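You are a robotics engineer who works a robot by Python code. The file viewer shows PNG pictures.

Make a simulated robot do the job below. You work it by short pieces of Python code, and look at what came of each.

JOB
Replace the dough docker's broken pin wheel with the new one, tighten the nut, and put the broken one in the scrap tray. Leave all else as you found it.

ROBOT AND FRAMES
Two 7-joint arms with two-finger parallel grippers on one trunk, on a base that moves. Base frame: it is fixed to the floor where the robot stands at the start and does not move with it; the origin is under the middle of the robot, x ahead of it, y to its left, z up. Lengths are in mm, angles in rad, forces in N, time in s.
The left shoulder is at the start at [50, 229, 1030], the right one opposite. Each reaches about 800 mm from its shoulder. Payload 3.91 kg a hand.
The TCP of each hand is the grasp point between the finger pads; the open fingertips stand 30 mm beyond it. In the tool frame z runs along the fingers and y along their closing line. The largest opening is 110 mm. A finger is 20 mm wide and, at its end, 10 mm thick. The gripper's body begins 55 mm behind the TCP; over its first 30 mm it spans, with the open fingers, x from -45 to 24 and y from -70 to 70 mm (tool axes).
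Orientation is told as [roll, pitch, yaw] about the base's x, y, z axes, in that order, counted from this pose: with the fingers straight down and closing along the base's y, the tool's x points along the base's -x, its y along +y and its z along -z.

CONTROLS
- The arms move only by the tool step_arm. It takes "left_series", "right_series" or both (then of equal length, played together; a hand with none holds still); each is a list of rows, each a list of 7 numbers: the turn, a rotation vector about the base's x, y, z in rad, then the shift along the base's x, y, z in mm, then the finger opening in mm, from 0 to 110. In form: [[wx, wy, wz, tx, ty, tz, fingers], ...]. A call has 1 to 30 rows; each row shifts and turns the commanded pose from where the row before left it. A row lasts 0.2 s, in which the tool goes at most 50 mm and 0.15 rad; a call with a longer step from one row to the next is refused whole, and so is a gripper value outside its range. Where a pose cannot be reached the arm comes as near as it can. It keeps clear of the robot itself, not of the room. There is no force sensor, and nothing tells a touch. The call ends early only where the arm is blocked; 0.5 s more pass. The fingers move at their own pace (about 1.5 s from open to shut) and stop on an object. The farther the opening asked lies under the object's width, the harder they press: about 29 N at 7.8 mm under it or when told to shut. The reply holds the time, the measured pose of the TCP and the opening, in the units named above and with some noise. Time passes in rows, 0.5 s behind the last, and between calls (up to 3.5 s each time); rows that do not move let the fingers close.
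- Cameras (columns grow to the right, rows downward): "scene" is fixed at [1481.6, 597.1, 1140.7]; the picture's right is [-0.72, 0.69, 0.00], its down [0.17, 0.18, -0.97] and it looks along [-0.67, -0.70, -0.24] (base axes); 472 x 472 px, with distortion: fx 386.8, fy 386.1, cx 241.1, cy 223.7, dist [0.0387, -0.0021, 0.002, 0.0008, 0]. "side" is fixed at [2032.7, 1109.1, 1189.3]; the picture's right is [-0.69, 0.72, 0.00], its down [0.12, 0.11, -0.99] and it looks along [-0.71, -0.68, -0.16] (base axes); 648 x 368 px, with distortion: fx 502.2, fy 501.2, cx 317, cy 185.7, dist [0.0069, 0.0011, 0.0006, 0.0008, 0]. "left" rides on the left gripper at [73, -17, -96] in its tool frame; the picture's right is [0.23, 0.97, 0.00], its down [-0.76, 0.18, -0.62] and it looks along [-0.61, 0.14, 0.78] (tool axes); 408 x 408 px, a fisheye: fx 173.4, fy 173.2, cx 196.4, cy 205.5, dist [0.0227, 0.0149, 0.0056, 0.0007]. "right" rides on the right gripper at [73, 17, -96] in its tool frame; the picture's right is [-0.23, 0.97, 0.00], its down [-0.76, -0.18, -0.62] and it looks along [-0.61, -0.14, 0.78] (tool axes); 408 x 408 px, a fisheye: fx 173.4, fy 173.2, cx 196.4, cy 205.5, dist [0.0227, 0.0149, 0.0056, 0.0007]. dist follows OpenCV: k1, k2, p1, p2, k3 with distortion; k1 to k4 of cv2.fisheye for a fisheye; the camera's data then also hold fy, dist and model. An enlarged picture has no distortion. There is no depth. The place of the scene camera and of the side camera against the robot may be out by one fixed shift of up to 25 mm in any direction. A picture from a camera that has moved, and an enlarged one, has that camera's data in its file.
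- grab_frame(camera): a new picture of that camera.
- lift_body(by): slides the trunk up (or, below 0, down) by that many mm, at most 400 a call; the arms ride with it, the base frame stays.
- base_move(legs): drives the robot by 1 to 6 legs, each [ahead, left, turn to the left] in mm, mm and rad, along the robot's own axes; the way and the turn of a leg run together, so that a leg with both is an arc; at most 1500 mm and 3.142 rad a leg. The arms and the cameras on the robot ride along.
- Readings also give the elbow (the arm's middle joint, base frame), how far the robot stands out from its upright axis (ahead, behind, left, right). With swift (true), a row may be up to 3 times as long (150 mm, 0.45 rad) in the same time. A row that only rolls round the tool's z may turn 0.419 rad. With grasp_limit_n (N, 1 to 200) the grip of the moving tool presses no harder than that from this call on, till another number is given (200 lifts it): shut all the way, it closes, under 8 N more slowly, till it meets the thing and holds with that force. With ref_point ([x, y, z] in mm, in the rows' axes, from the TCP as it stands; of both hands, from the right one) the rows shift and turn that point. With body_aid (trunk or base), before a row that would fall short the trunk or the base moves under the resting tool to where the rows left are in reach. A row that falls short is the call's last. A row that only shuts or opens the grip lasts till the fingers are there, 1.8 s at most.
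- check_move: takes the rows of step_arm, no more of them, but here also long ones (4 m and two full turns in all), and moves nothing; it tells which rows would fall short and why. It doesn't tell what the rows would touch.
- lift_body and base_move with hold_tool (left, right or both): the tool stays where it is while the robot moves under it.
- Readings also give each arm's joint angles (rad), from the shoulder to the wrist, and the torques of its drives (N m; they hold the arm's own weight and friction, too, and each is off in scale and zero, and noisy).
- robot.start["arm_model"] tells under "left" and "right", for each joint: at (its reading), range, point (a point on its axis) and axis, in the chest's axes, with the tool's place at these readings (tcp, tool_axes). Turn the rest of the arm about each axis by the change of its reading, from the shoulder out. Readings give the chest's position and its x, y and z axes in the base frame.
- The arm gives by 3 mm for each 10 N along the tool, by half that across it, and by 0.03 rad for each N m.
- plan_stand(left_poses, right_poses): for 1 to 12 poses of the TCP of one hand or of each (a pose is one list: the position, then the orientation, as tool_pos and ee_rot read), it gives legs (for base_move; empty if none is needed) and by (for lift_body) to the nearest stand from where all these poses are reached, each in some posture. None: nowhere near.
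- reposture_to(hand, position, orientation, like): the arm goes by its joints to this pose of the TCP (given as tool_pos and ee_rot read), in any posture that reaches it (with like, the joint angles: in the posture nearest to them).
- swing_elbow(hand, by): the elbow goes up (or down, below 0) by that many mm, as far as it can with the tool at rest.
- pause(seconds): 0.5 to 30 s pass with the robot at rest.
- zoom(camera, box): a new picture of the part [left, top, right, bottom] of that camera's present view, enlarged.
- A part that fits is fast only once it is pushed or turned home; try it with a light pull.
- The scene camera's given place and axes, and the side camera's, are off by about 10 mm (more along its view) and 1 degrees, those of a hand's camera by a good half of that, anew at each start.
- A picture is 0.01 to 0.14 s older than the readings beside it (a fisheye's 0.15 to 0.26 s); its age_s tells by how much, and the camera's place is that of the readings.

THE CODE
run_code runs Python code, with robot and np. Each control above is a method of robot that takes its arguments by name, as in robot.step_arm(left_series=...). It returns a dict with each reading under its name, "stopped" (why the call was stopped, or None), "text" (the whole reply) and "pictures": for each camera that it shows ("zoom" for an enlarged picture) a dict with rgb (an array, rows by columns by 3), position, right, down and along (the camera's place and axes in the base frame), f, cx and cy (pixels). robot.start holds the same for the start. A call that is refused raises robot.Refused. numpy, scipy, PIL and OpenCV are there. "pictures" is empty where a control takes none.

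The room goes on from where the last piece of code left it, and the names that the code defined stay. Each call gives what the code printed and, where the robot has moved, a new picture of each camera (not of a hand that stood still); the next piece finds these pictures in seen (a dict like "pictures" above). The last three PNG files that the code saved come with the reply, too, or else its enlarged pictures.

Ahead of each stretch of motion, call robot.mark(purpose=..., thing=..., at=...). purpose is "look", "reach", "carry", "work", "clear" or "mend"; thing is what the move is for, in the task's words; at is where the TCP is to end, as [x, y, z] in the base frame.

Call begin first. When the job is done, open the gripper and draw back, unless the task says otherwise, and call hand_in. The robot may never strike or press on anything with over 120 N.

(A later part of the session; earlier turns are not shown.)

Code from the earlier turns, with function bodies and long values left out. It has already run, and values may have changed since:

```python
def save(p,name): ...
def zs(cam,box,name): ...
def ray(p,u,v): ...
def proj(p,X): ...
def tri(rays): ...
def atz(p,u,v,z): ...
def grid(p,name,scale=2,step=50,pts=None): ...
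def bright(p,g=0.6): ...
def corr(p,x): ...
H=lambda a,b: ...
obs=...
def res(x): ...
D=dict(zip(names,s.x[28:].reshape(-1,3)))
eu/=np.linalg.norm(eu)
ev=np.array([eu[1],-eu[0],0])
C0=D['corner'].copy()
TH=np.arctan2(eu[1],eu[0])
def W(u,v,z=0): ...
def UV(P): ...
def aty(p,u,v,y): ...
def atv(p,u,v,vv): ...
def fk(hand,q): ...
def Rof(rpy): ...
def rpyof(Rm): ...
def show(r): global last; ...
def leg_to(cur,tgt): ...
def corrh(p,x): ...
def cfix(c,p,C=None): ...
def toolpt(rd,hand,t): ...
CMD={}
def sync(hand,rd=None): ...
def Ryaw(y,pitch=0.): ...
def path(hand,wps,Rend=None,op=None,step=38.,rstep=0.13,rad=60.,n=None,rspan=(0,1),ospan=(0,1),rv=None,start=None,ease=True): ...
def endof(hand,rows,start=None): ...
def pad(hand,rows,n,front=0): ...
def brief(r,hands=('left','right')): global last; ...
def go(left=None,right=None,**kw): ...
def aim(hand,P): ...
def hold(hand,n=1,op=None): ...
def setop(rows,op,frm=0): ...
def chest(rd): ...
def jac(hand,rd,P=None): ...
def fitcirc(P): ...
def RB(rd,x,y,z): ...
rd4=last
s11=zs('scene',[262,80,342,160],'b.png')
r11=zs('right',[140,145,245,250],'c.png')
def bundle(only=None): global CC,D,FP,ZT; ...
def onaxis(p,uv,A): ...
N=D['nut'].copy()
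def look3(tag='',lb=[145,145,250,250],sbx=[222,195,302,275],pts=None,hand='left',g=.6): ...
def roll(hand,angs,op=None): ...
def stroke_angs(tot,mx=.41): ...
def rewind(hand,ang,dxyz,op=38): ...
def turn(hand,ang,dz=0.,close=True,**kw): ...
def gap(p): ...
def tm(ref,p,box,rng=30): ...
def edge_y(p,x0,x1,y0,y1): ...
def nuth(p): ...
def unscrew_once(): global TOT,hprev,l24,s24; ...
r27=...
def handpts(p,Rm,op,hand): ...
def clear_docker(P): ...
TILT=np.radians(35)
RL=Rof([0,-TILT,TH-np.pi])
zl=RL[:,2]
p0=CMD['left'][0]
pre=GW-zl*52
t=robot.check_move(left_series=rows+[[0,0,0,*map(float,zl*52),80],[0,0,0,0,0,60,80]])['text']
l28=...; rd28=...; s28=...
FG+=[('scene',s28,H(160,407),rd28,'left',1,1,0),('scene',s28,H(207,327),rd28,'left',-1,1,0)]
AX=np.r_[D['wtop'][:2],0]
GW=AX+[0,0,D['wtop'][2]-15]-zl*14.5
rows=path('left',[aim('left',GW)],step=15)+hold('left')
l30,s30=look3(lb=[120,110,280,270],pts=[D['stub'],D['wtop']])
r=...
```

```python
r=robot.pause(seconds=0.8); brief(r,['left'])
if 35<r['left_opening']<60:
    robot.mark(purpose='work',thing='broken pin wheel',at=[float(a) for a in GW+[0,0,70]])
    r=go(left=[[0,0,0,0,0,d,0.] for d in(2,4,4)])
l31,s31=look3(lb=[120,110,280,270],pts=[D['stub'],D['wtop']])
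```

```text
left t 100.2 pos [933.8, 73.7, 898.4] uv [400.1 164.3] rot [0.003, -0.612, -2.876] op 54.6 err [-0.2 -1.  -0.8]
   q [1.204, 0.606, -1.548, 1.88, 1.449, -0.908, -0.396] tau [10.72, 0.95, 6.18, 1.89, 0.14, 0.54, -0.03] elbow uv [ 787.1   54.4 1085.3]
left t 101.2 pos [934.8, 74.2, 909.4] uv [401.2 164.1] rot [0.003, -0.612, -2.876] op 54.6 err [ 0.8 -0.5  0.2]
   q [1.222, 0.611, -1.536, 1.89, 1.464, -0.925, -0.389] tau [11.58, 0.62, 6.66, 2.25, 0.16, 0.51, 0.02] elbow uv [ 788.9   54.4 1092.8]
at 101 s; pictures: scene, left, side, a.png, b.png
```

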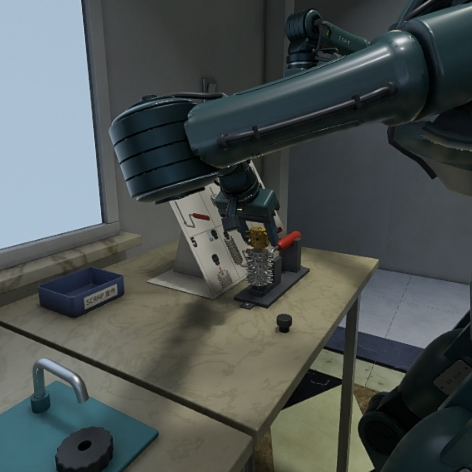

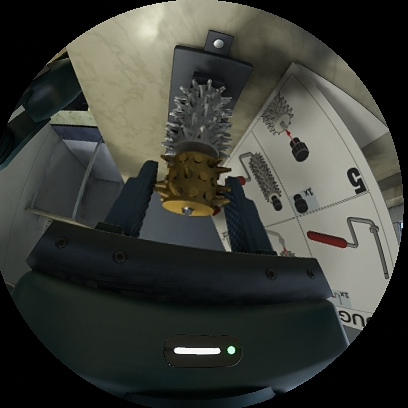

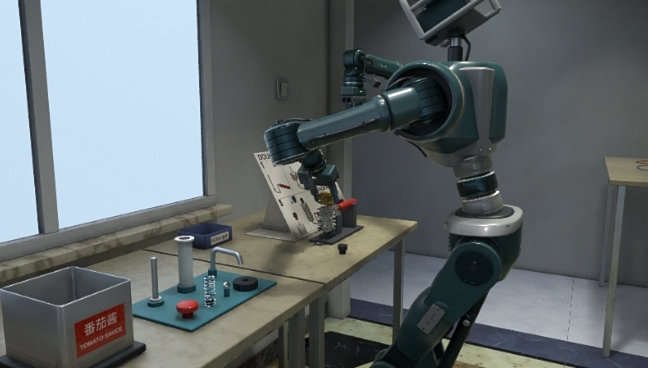

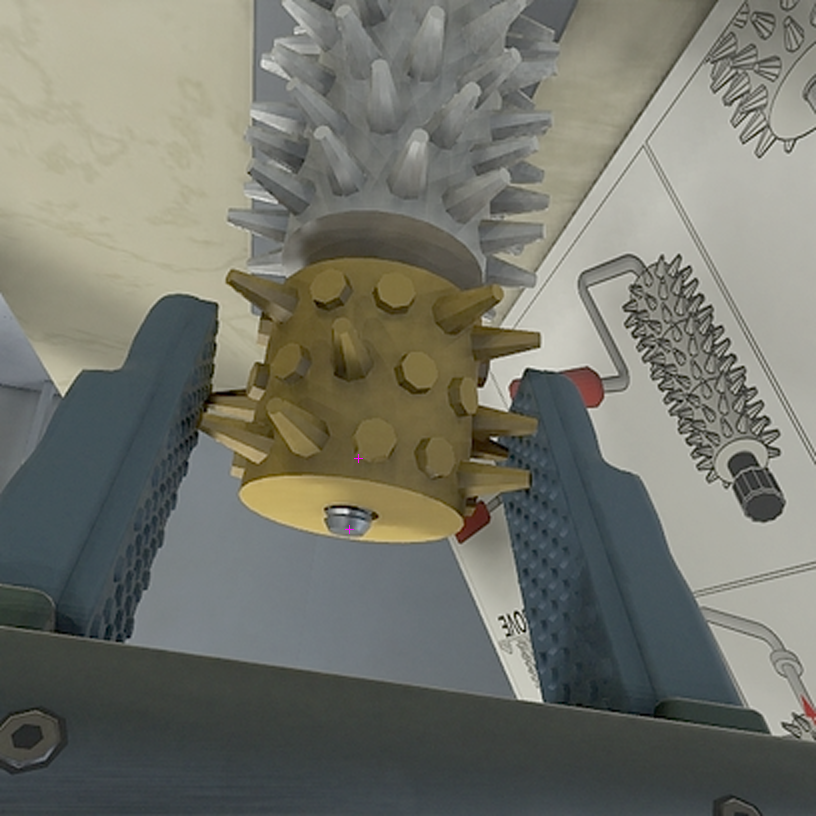

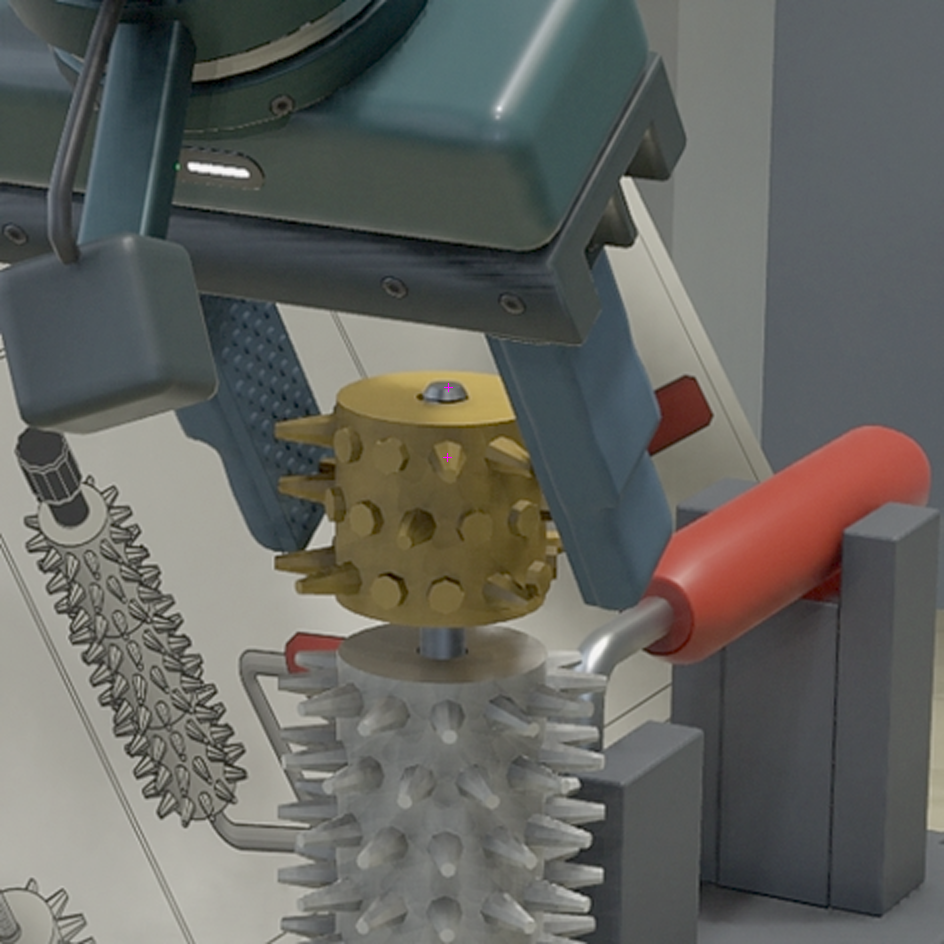

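```python
dv=-eu*1.0-ev*.3
r=go(left=[[0,0,0,*map(float,dv*k+[0,0,d]),0.] for k,d in((.5,4),(.5,7),(0,7),(0,5))])
l32,s32=look3(lb=[120,110,280,270],pts=[D['stub'],D['wtop']])
def virt(hand,p,Rm):
    q=dict(seen[hand]); Rt=Rof(last[hand+'_ee_rot']); A=Rm@Rt.T
    q['position']=p+A@(np.array(seen[hand]['position'])-np.array(last[hand+'_tool_pos']))
    for k in('right','down','along'): q[k]=A@np.array(seen[hand][k])
    return q
for u_,v_,z_ in((560,280,960),(560,300,900),(570,330,930)):
    for dy in(0,15,25,35):
        q=virt('left',W(u_,v_,z_),Rof([0,-TILT,TH-np.pi+np.radians(dy)])); print(u_,v_,z_,dy,UV(q['position']),proj(q,D['stub']))
```

```text
left t 102.3 pos [934.3, 75.0, 932.7] uv [400.9 163.2] rot [0.005, -0.611, -2.874] op 54.6 err [1.4 0.3 0.5]
   q [1.257, 0.616, -1.506, 1.92, 1.492, -0.965, -0.363] tau [11.1, 0.8, 6.37, 1.74, 0.19, 0.52, -0.05] elbow uv [ 789.4   58.3 1103.3]
560 280 960 0 [675.7 264.3 971.9] [112.1 206.6]
560 280 960 15 [667.7 234.9 971.9] [ 83.4 196. ]
560 280 960 25 [658.2 216.9 971.9] [ 63.8 187.2]
560 280 960 35 [645.8 200.8 971.9] [ 43.6 176.7]
560 300 900 0 [675.7 284.3 911.9] [ 93.3 238.9]
560 300 900 15 [667.7 254.9 911.9] [ 61.2 230.7]
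560 300 900 25 [658.2 236.9 911.9] [ 38.5 224.2]
560 300 900 35 [645.8 220.8 911.9] [ 13.9 216.6]
570 330 930 0 [685.7 314.3 941.9] [ 84.5 219.2]
570 330 930 15 [677.7 284.9 941.9] [ 51.3 207.9]
570 330 930 25 [668.2 266.9 941.9] [ 27.7 198.6]
570 330 930 35 [655.8 250.8 941.9] [  1.9 187.3]
at 102 s; pictures: scene, left, side, a.png, b.png
```

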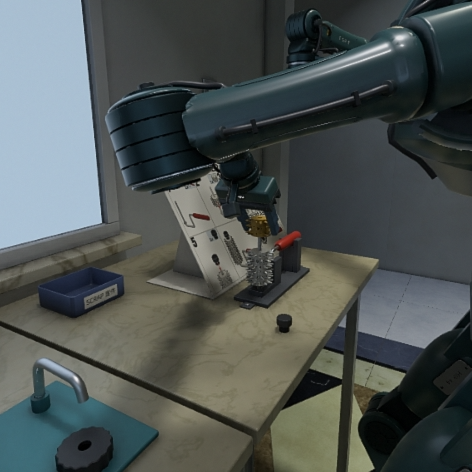

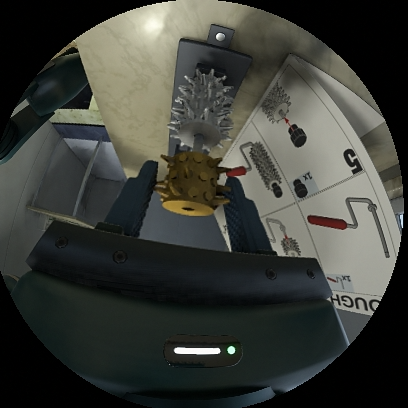

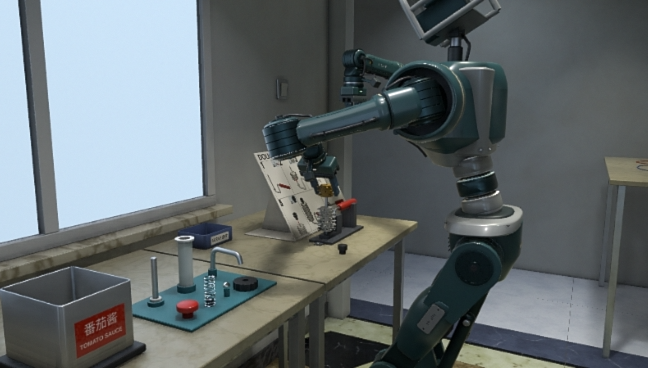

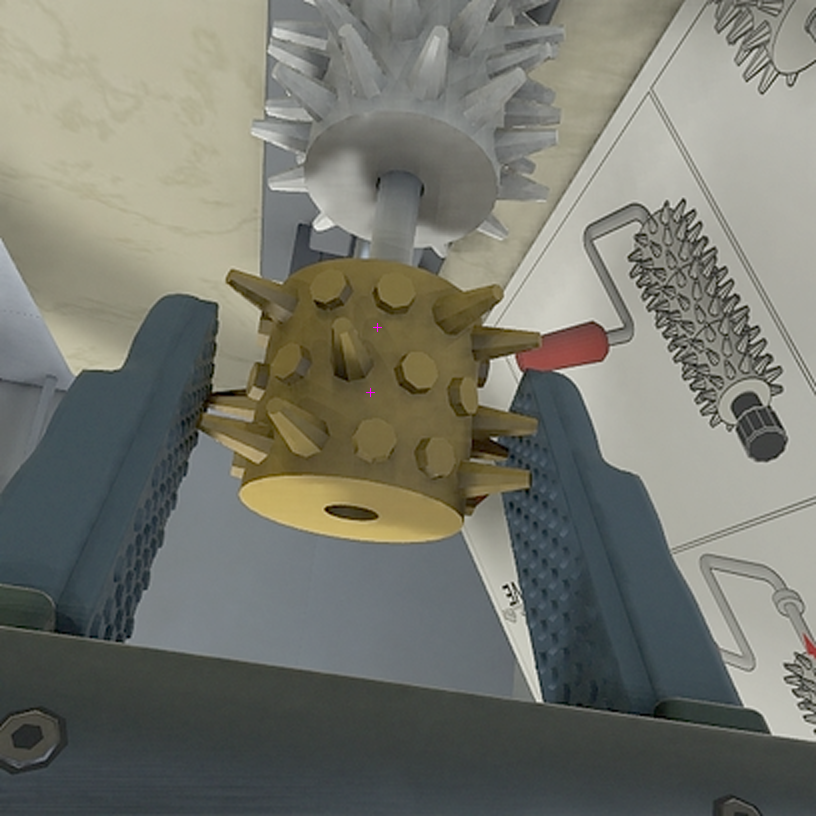

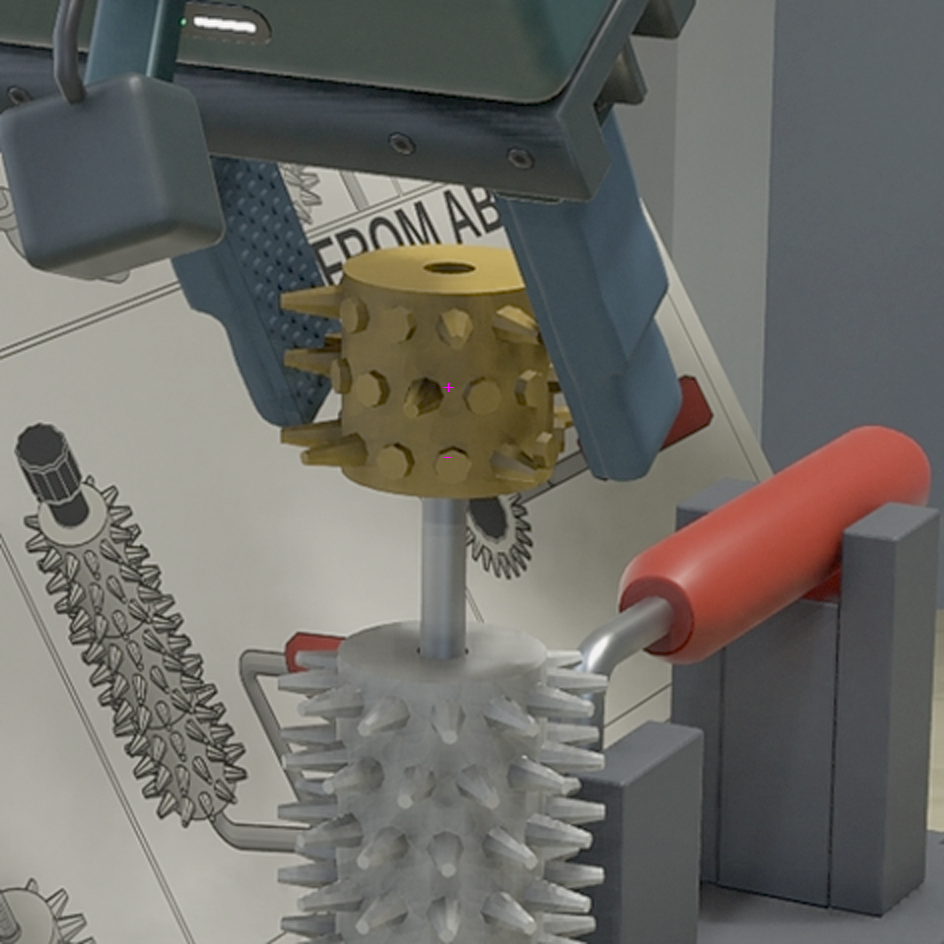

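```python
Pw,e=tri([ray(cfix('right',r11),*H(402.5,486)),ray(cfix('scene',s11),*H(451.5,452))])
WT=Rof(rd4['right_ee_rot']).T@(Pw-np.array(rd4['right_tool_pos'])); print('wheel top in tool',WT,e)
p0=CMD['left'][0]; PK=W(565,310,965); RK=Rof([0,-TILT,TH-np.pi+np.radians(12)])
first=[[0,0,0,0,0,d,0.] for d in(5,8,10)]
st_=endof('left',first)
rl=first+path('left',[st_[0]+[0,0,22],W(500,215,985),PK],RK,step=32,rad=[16,60],rspan=(.2,1),start=st_)
RR=Ryaw(-1.277); ST=D['stub']
TR=np.array([ST[0],ST[1],962.])-RR@np.array([WT[0],WT[1],0])
rr_=pad('right',path('right',[aim('right',TR)+[0,0,75]-eu*15,aim('right',TR)],RR,step=30,rad=50),0,front=7)+hold('right')
n=max(len(rl),len(rr_)); rl=pad('left',rl,n); rr_=pad('right',rr_,n)
from scipy.spatial.distance import cdist
print(n,[round(cdist(handpts(*endof('left',rl[:i])[:2],55,'left'),handpts(*endof('right',rr_[:i])[:2],55,'right')).min()) for i in range(1,n+1)])
print([UV(endof('left',rl[:i])[0]).round().tolist() for i in range(1,n+1)])
t=robot.check_move(left_series=rl,right_series=rr_)['text']; print(t)
if 'every row' in t:
    robot.mark(purpose='carry',thing='broken pin wheel off the axle, new pin wheel to the axle',at=[float(a) for a in TR])
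    r=go(left=rl,right=rr_); rd33=r
    r33,s33=look3(lb=[140,115,260,235],hand='right',pts=[D['stub'],toolpt(r,'right',WT),toolpt(r,'right',WT+[0,0,36])],sbx=[222,185,302,265])
    q=proj(cfix('left',seen['left']),ST); print(q)
    l33=zs('left',[q[0]-34,q[1]-34,q[0]+34,q[1]+34],'c.png'); grid(bright(l33,.6),'c.png',2,pts=[proj(cfix('left',l33),P) for P in [D['stub'],toolpt(r,'right',WT),toolpt(r,'right',WT+[0,0,36])]])
```

```text
wheel top in tool [ 0.3 -1.6 -1.8] [0.3622246447428424, 0.36222464474301724]
18 [159, 154, 149, 144, 154, 178, 200, 209, 206, 192, 177, 162, 140, 114, 96, 90, 89, 89]
[[400.0, 163.0, 937.0], [400.0, 163.0, 945.0], [400.0, 163.0, 955.0], [400.0, 163.0, 967.0], [416.0, 172.0, 978.0], [442.0, 185.0, 980.0], [467.0, 199.0, 982.0], [490.0, 216.0, 982.0], [511.0, 236.0, 980.0], [529.0, 258.0, 976.0], [546.0, 282.0, 971.0], [559.0, 301.0, 967.0], [565.0, 310.0, 965.0], [565.0, 310.0, 965.0], [565.0, 310.0, 965.0], [565.0, 310.0, 965.0], [565.0, 310.0, 965.0], [565.0, 310.0, 965.0]]
every row is in reach
left t 106.2 pos [1131.8, -21.8, 964.9] uv [565.6 309. ] rot [-0.001, -0.609, -2.667] op 54.6 err [ 0.3  1.1 -0.1]
   q [1.314, 0.777, -1.363, 1.442, 1.827, -1.138, -0.841] tau [13.19, 1.61, 6.51, 1.07, 0.32, 0.44, -0.03] elbow uv [ 830.7   32.5 1122.8]
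right t 106.2 pos [927.1, 72.2, 962.4] uv [393.2 164. ] rot [0.002, 0.0, -1.277] op 54.3 err [-0.3  1.3 -1. ]
   q [1.674, 0.293, -1.772, 1.782, -1.51, 1.382, -1.669] tau [14.62, 0.5, 7.99, -0.52, 0.01, -0.05, 0.08] elbow uv [  99.6  123.1 1207.7]
[192.4 181.1]
at 106 s; pictures: scene, right, left, side, a.png, b.png, c.png
```

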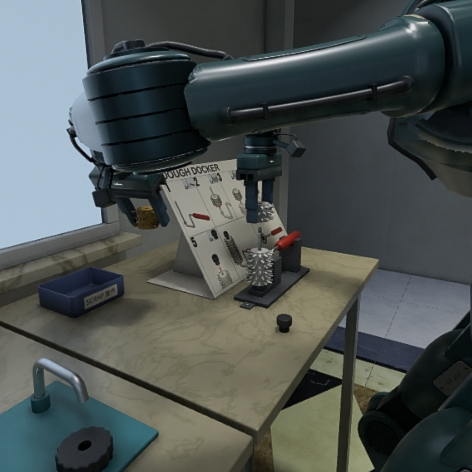

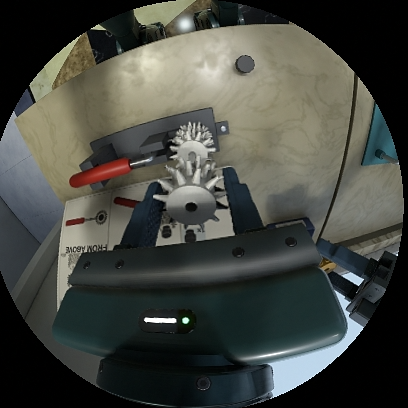

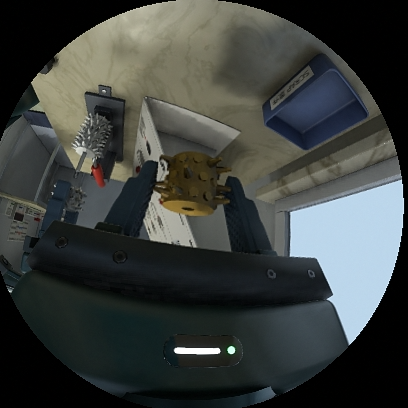

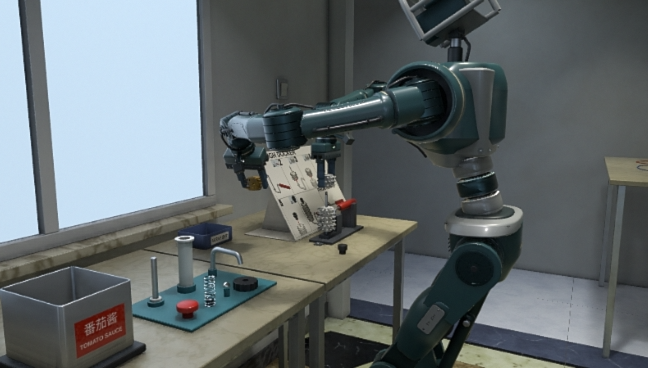

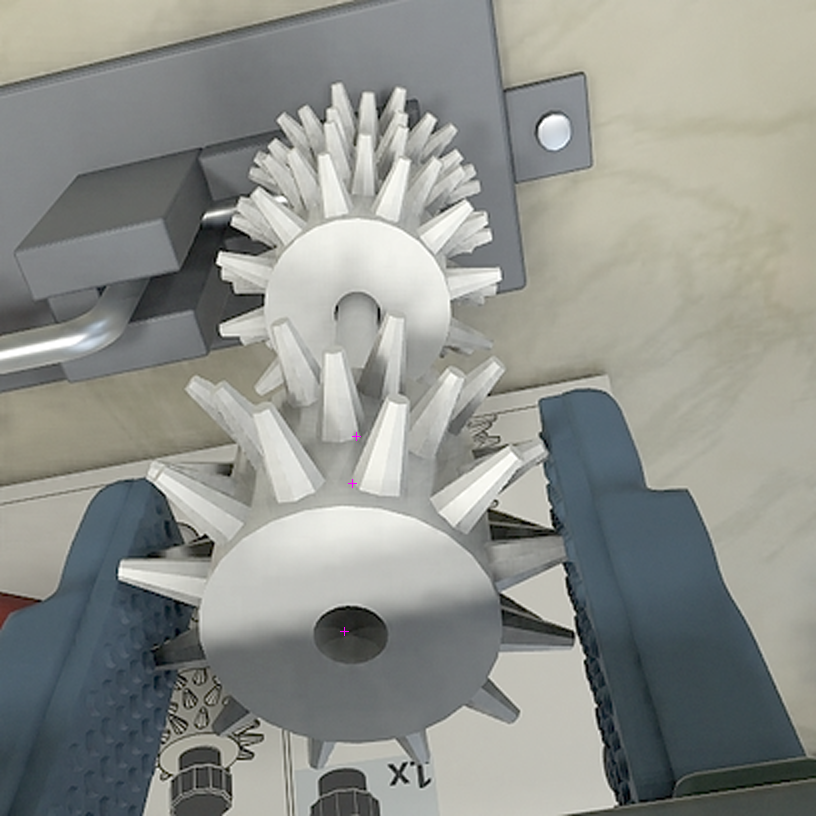

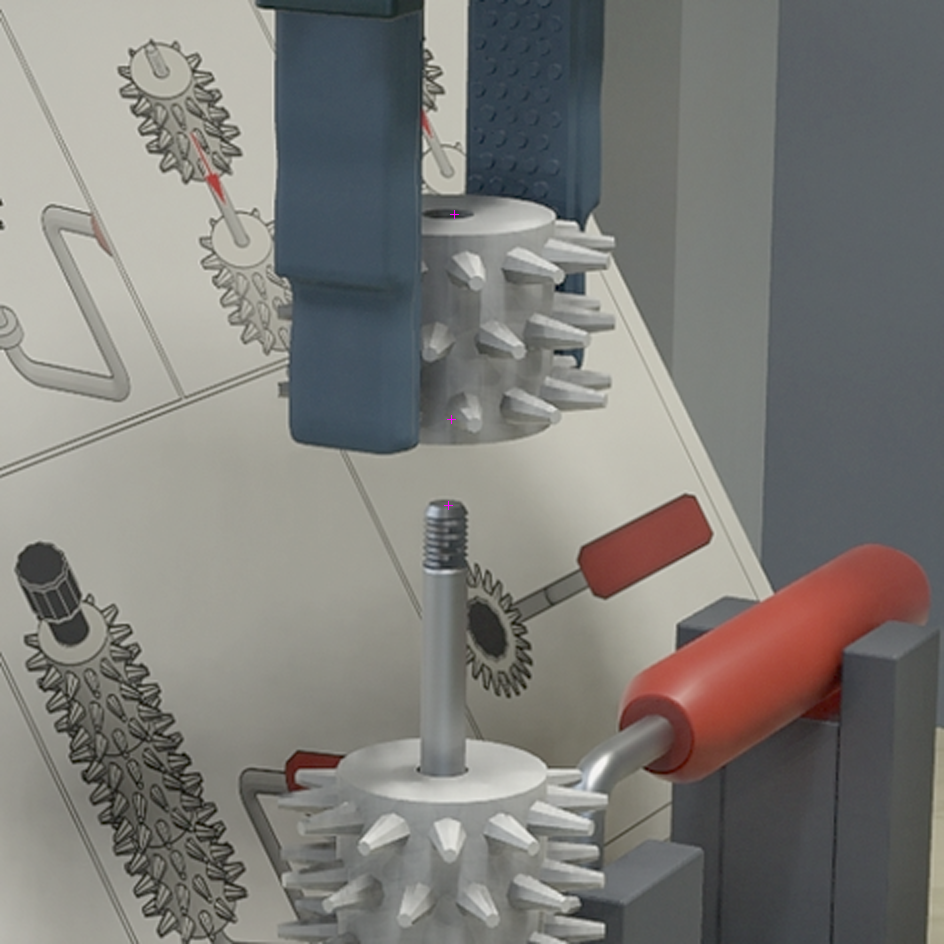

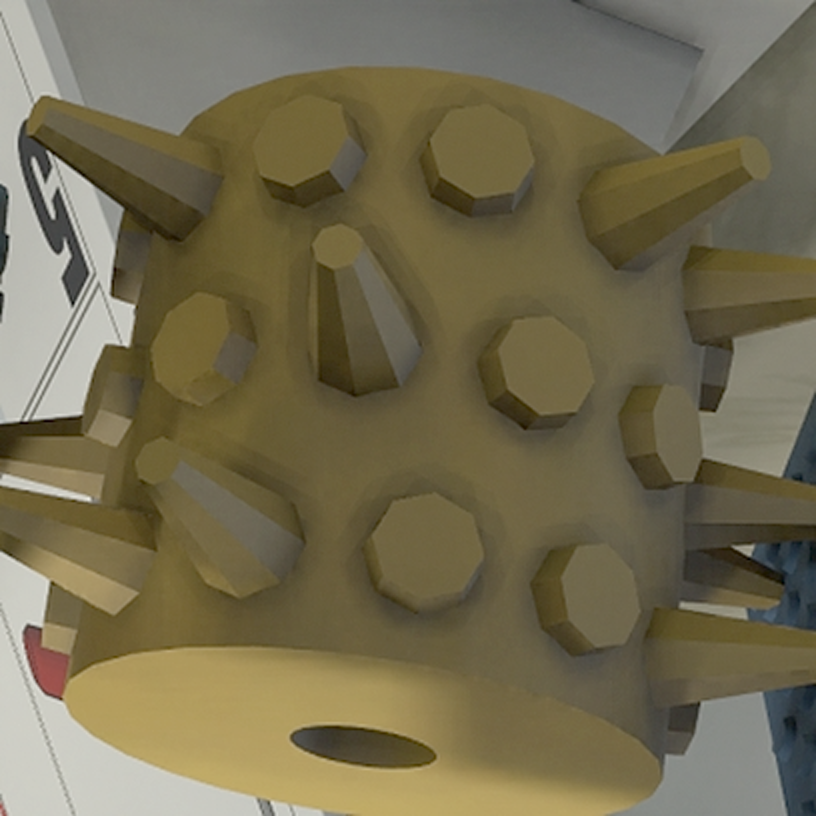

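```python
LB=[46,143,114,211]
l33=zs('left',LB,'a.png'); grid(bright(l33,.5),'a.png',2)
d33=zs('side',[290,165,362,206],'b.png'); grid(bright(d33,.6),'b.png',2)
s33b=zs('scene',[238,198,282,242],'c.png'); grid(bright(s33b,.6),'c.png',2)
print([proj(cfix('left',l33),P)*2 for P in [D['stub'],toolpt(rd33,'right',WT),toolpt(rd33,'right',WT+[0,0,36])]])
```

```text
[array([420.7, 451.3]), array([315.6, 701.2]), array([389.4, 522.8])]
at 106 s; pictures: a.png, b.png, c.png
```

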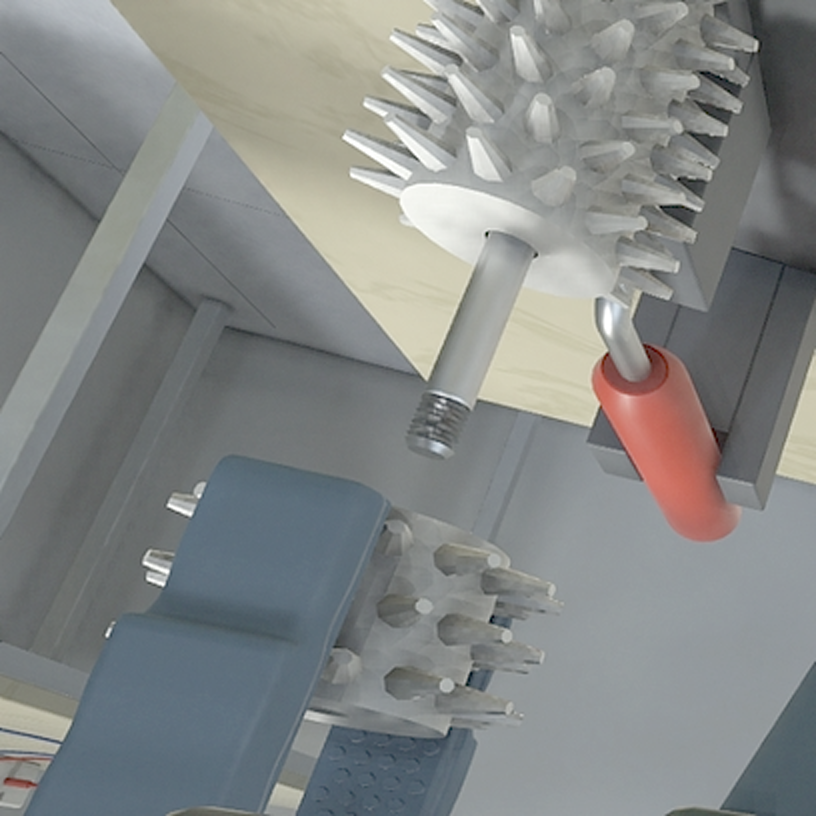

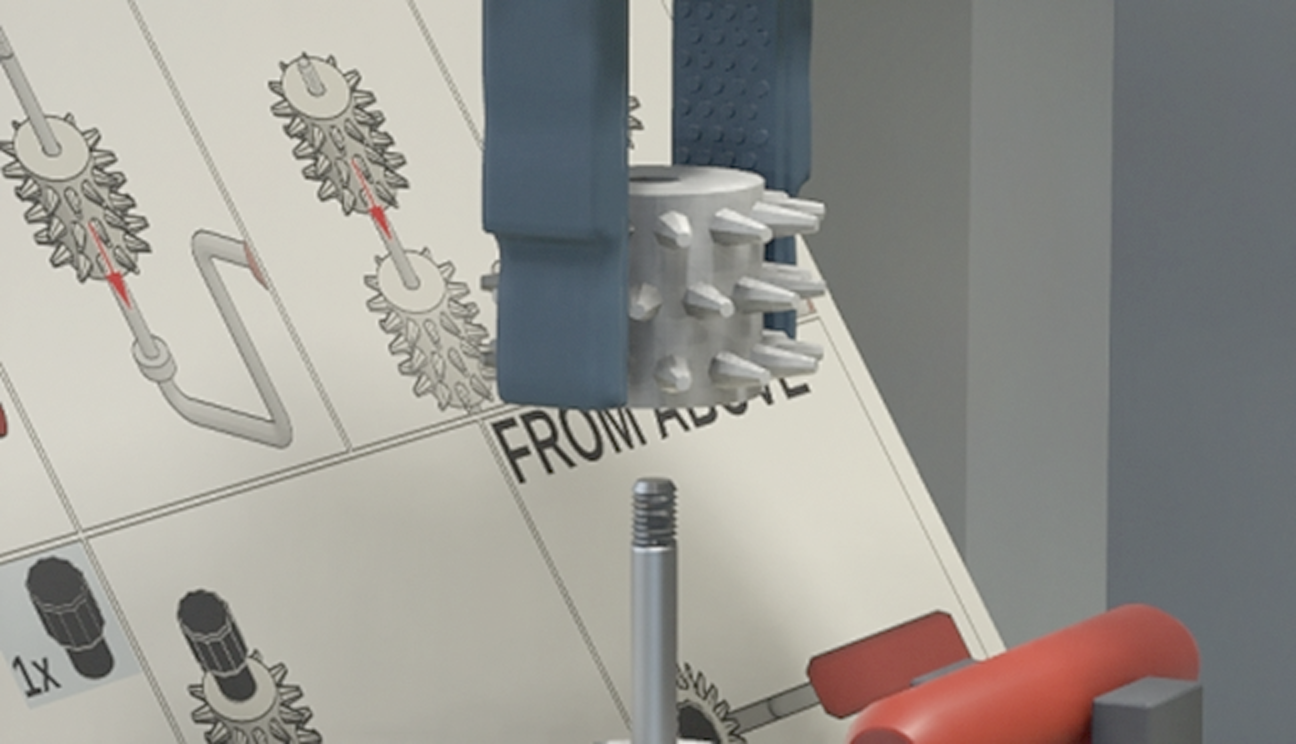

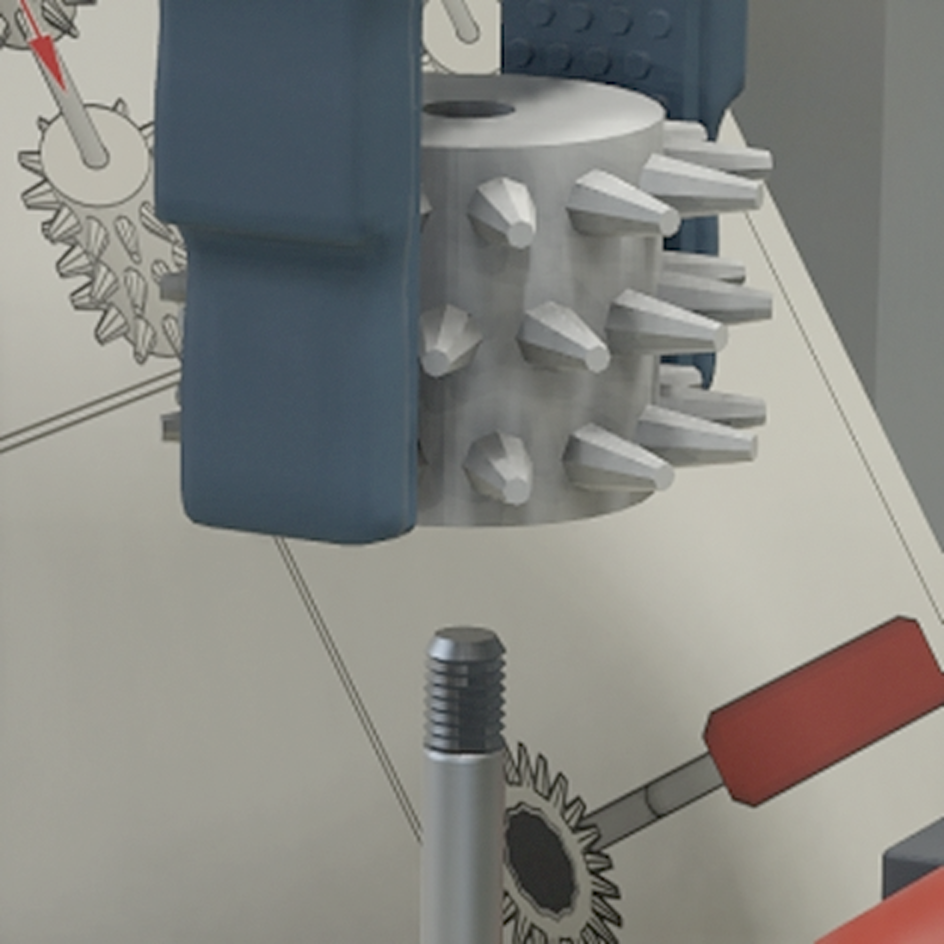

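```python
def lat(p,uvs,A):
    "mean lateral offset (mm, along the horizontal normal) of the sight lines from point A"
    az=[]
    for uv in uvs:
        o,d=ray(p,*H(*uv)); az.append(np.arctan2(d[1],d[0]))
    a=np.mean(np.unwrap(az)); nrm=np.array([-np.sin(a),np.cos(a)]); return nrm,float(nrm@(o[:2]-A[:2]))
cl=cfix('left',l33); cs=cfix('scene',s33b); cr=cfix('right',r33); cd=cfix('side',d33)
for nm,p,uvs in [('L axle base',cl,[(487,234),(535,255)]),('L stub',cl,[(407,437),(457,449)]),('L ring3',cl,[(167,500),(563,605)]),('L ring2',cl,[(143,560),(545,655)]),('L ring1',cl,[(105,632),(523,716)]),('L lower ring',cl,[(344,134),(672,296)]),
  ('S stub',cs,[(427,660),(505,660)]),('S axle',cs,[(421,940),(502,940)]),('S hole',cs,[(469,108)]),('S ring2',cs,[(161,287),(772,302)]),('S ring3',cs,[(161,427),(766,410)]),
  ('R axle',cr,[(336,315),(379,315)]),('R lower wheel',cr,[(265,305),(451,310)]),('R hole',cr,[(351,634)]),('R top',cr,[(200,625),(502,628)]),('R ring3',cr,[(187,382),(545,445)])]:
    n_,o_=lat(p,uvs,ST); print(nm,np.round(UV(np.r_[n_,0]+C0)[:2],2).tolist(),round(o_,2))
print('wheel top',UV(tri([ray(cs,*H(469,108)),ray(cr,*H(351,634))])[0]),'axle base',UV(tri([ray(cl,*H(511,243)),ray(cr,*H(357,314)),ray(cfix('scene',s33),*H(443,770))])[0]),'stub',UV(tri([ray(cs,*H(466,636)),ray(cl,*H(429,452))])[0]))
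```

```text
L axle base [-0.37, 0.93] 0.6
L stub [-0.37, 0.93] 1.01
L ring3 [-0.37, 0.93] 0.48
L ring2 [-0.37, 0.93] 0.73
L ring1 [-0.37, 0.93] 0.53
L lower ring [-0.37, 0.93] 0.42
S stub [0.47, 0.88] 0.31
S axle [0.47, 0.88] 0.39
S hole [0.47, 0.88] 0.72
S ring2 [0.47, 0.88] 0.77
S ring3 [0.47, 0.88] 0.91
R axle [0.96, 0.27] -0.97
R lower wheel [0.96, 0.26] -0.75
R hole [0.97, 0.25] 0.65
R top [0.97, 0.24] 0.8
R ring3 [0.97, 0.25] 0.54
wheel top [392.4 164.4 964.3] axle base [391.1 163.9 863.8] stub [391.  164.8 912.4]
at 106 s; pictures: none, as the robot has not moved
```

```python
robot.mark(purpose='carry',thing='new pin wheel',at=[float(ST[0]),float(ST[1]),899.])
dv=-eu*1.2
r=go(right=[[0,0,0,*map(float,dv*k+[0,0,d]),0.] for k,d in((.6,-4),(.4,-5),(0,-3.5))]); rd34=r
l34=zs('left',LB,'a.png'); grid(bright(l34,.5),'a.png',2)
s34=zs('scene',[238,198,282,242],'b.png'); grid(bright(s34,.6),'b.png',2)
r34=zs('right',[140,115,260,235],'c.png'); grid(bright(r34,.7),'c.png',2)
```

```text
right t 107.2 pos [927.1, 72.0, 949.7] uv [393.2 164.2] rot [0.0, 0.0, -1.277] op 54.3 err [ 0.9  1.5 -1.2]
   q [1.653, 0.293, -1.787, 1.778, -1.532, 1.365, -1.669] tau [13.89, -0.41, 7.47, -0.95, -0.09, -0.13, 0.02] elbow uv [ 101.4  120.8 1202.2]
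at 107 s; pictures: scene, right, side, a.png, b.png, c.png
```

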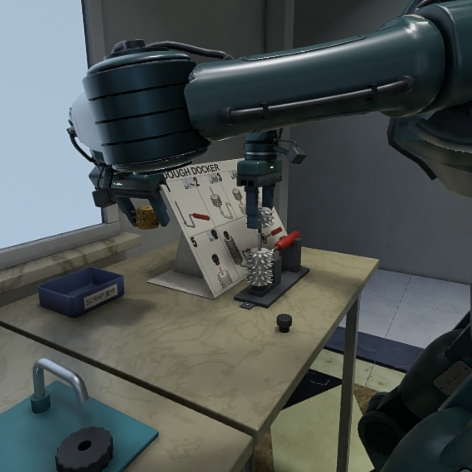

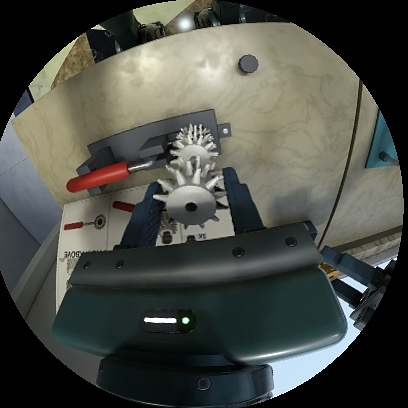

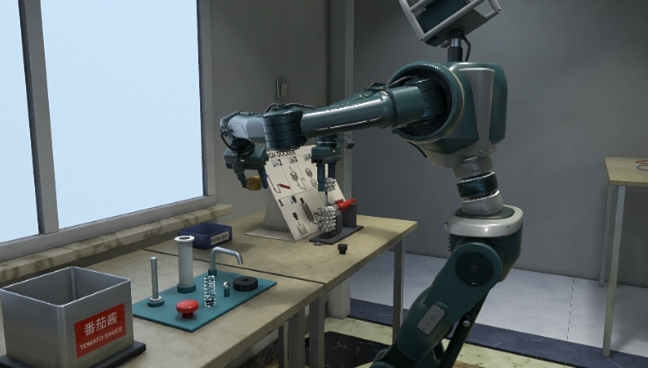

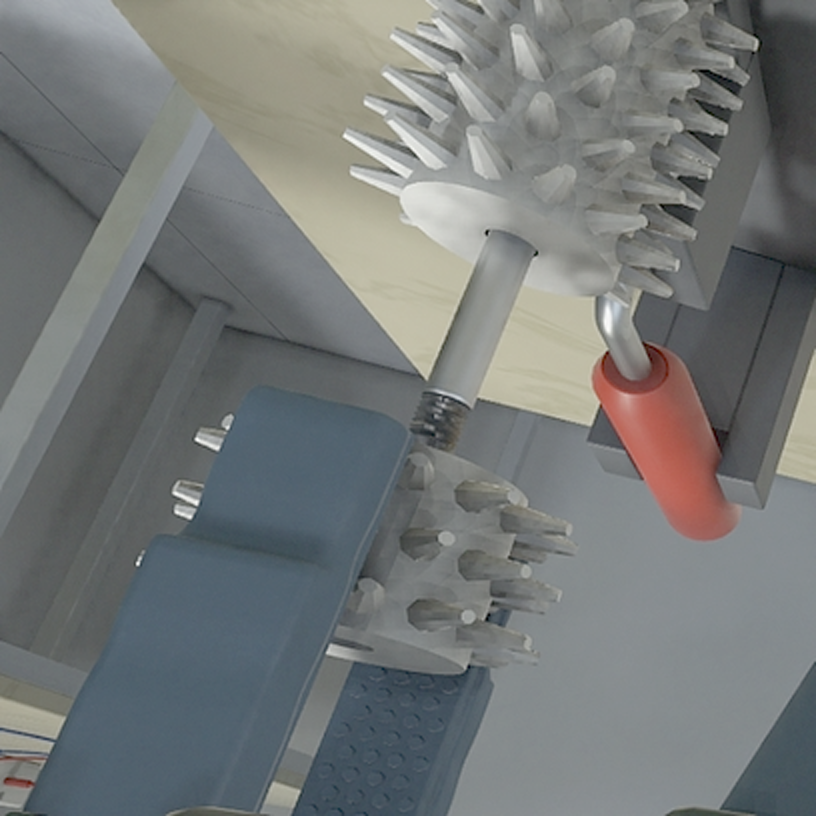

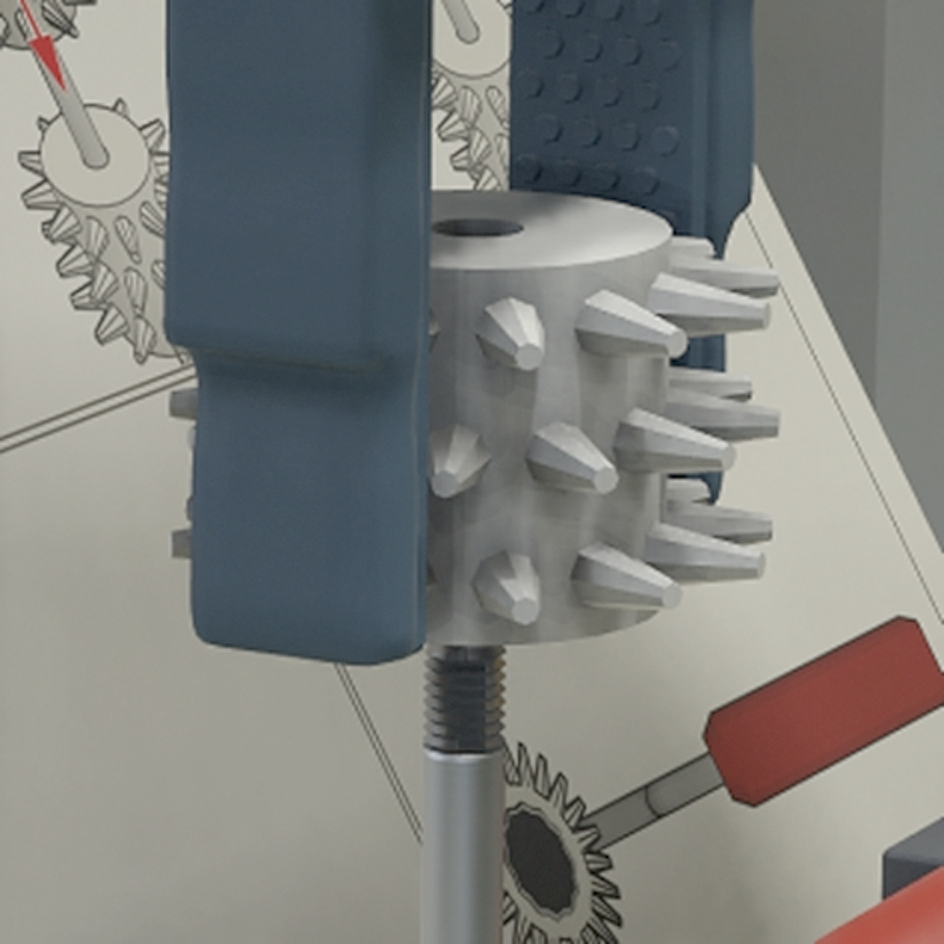

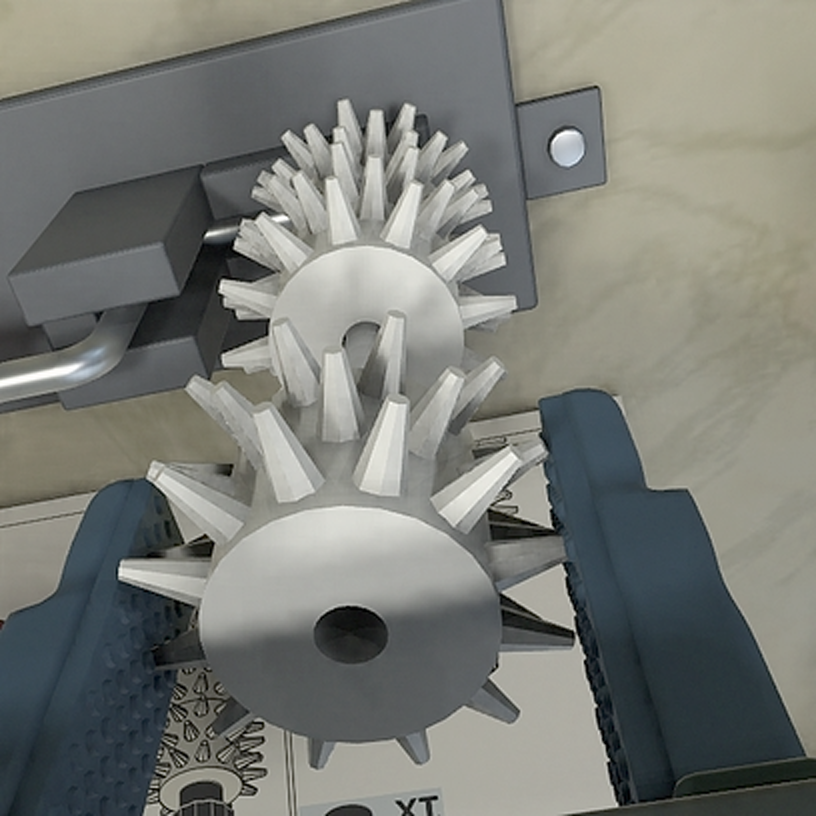

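```python
cl=cfix('left',l34); cs=cfix('scene',s34); cr=cfix('right',r34)
for nm,p,uvs in [('L stub',cl,[(415,418),(465,430)]),('L ring3',cl,[(194,436),(578,547)]),('L ring2',cl,[(172,490),(562,596)]),('L ring1',cl,[(135,560),(539,656)]),
  ('S stub',cs,[(427,660),(505,660)]),('S hole',cs,[(478,227)]),('S ring2',cs,[(169,403),(779,422)]),('S ring3',cs,[(172,543),(772,527)]),
  ('R lower wheel',cr,[(270,338),(465,342)]),('R hole',cr,[(351,634)]),('R top',cr,[(200,625),(502,628)])]:
    n_,o_=lat(p,uvs,ST); print(nm,np.round(UV(np.r_[n_,0]+C0)[:2],2).tolist(),round(o_,2))
```

```text
L stub [-0.37, 0.93] 1.17
L ring3 [-0.38, 0.93] -0.06
L ring2 [-0.38, 0.93] 0.28
L ring1 [-0.38, 0.93] -0.02
S stub [0.47, 0.88] 0.31
S hole [0.47, 0.88] -0.28
S ring2 [0.47, 0.88] -0.09
S ring3 [0.47, 0.88] -0.04
R lower wheel [0.97, 0.24] -0.71
R hole [0.97, 0.25] -1.45
R top [0.97, 0.24] -1.31
at 107 s; pictures: none, as the robot has not moved
```

```python
dv=ev*.6
r=go(right=[[0,0,0,*map(float,dv*k+[0,0,d]),0.] for k,d in((1,-1.5),(0,-2),(0,-2.5),(0,-3),(0,-3))]); rd35=r
l35=zs('left',LB,'a.png'); grid(bright(l35,.5),'a.png',2)
s35=zs('scene',[222,195,302,275],'b.png'); grid(bright(s35,.6),'b.png',2)
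```

```text
right t 108.5 pos [925.7, 71.7, 938.3] uv [391.7 164.1] rot [0.002, 0.001, -1.277] op 54.3 err [-0.7  1.7 -0.6]
   q [1.632, 0.291, -1.803, 1.775, -1.555, 1.347, -1.669] tau [14.05, 0.41, 7.69, -0.3, -0.12, -0.14, 0.12] elbow uv [  99.   124.7 1193.7]
at 109 s; pictures: scene, right, side, a.png, b.png
```

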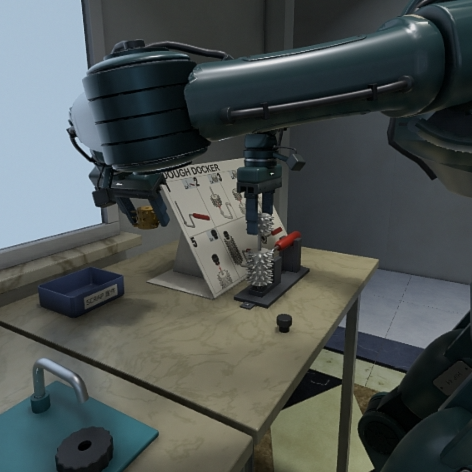

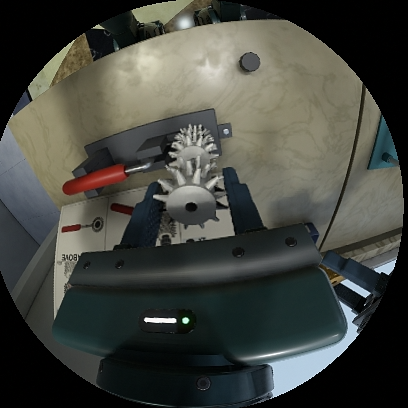

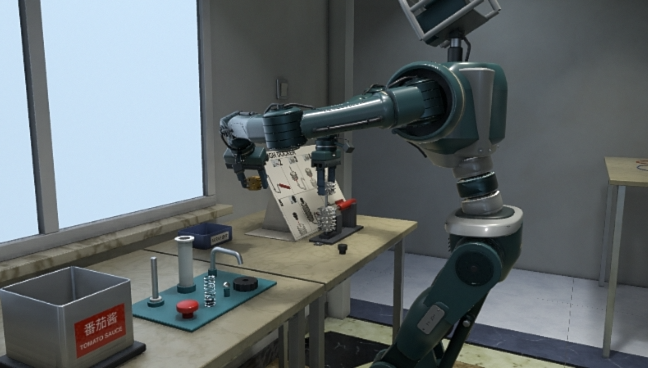

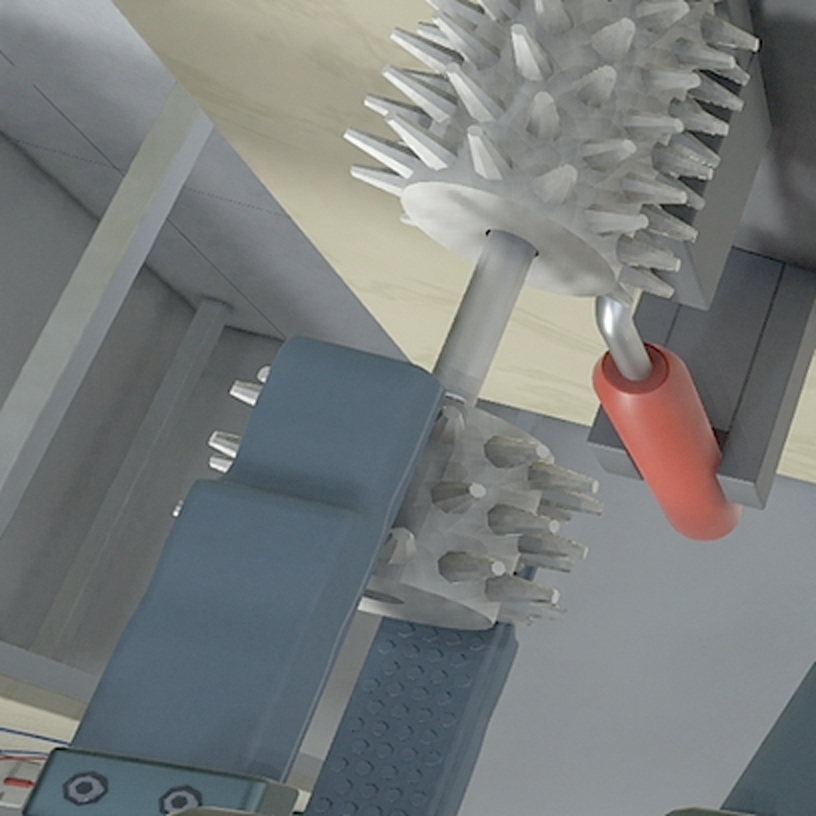

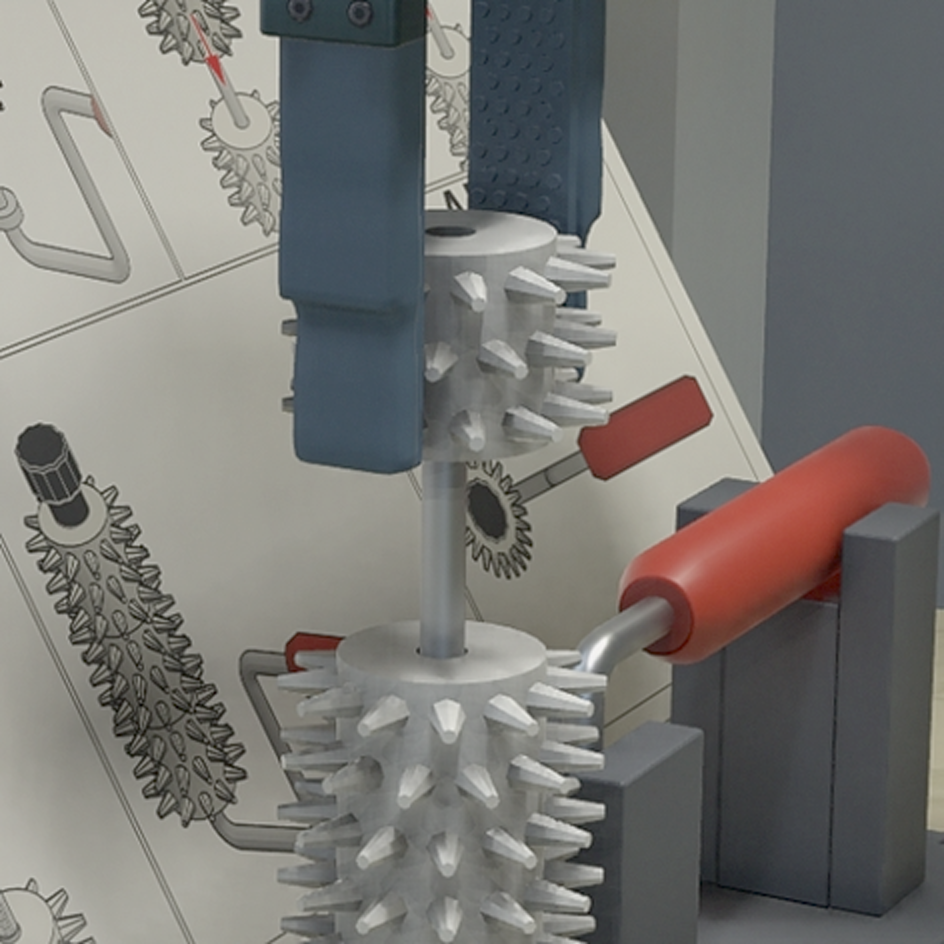

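```python
cs=cfix('scene',s35)
for uv in [(597,640),(620,620),(660,600),(662,578),(720,520)]: print(atv(cs,*H(*uv),164))
r=go(right=[[0,0,0,0,0,d,0.] for d in(-4,-7,-8,-8,-7,-4,-2.5,-1.2)]); rd36=r
r36,s36=look3(lb=[140,135,260,255],hand='right',pts=[D['stub'],D['wtop']])
```

```text
[330.3 164.  849.8]
[320.5 164.  851.1]
[302.9 164.  850.3]
[302.2 164.  854.6]
[275.9 164.  859.6]
right t 110.2 pos [926.0, 70.8, 899.1] uv [391.8 165. ] rot [0.002, 0.001, -1.277] op 54.3 err [-0.4  0.8  1.9]
   q [1.562, 0.274, -1.852, 1.74, -1.627, 1.292, -1.669] tau [12.78, -0.73, 6.94, -0.4, -0.09, -0.15, -0.01] elbow uv [ 108.6  124.2 1172.4]
at 110 s; pictures: scene, right, side, a.png, b.png
```

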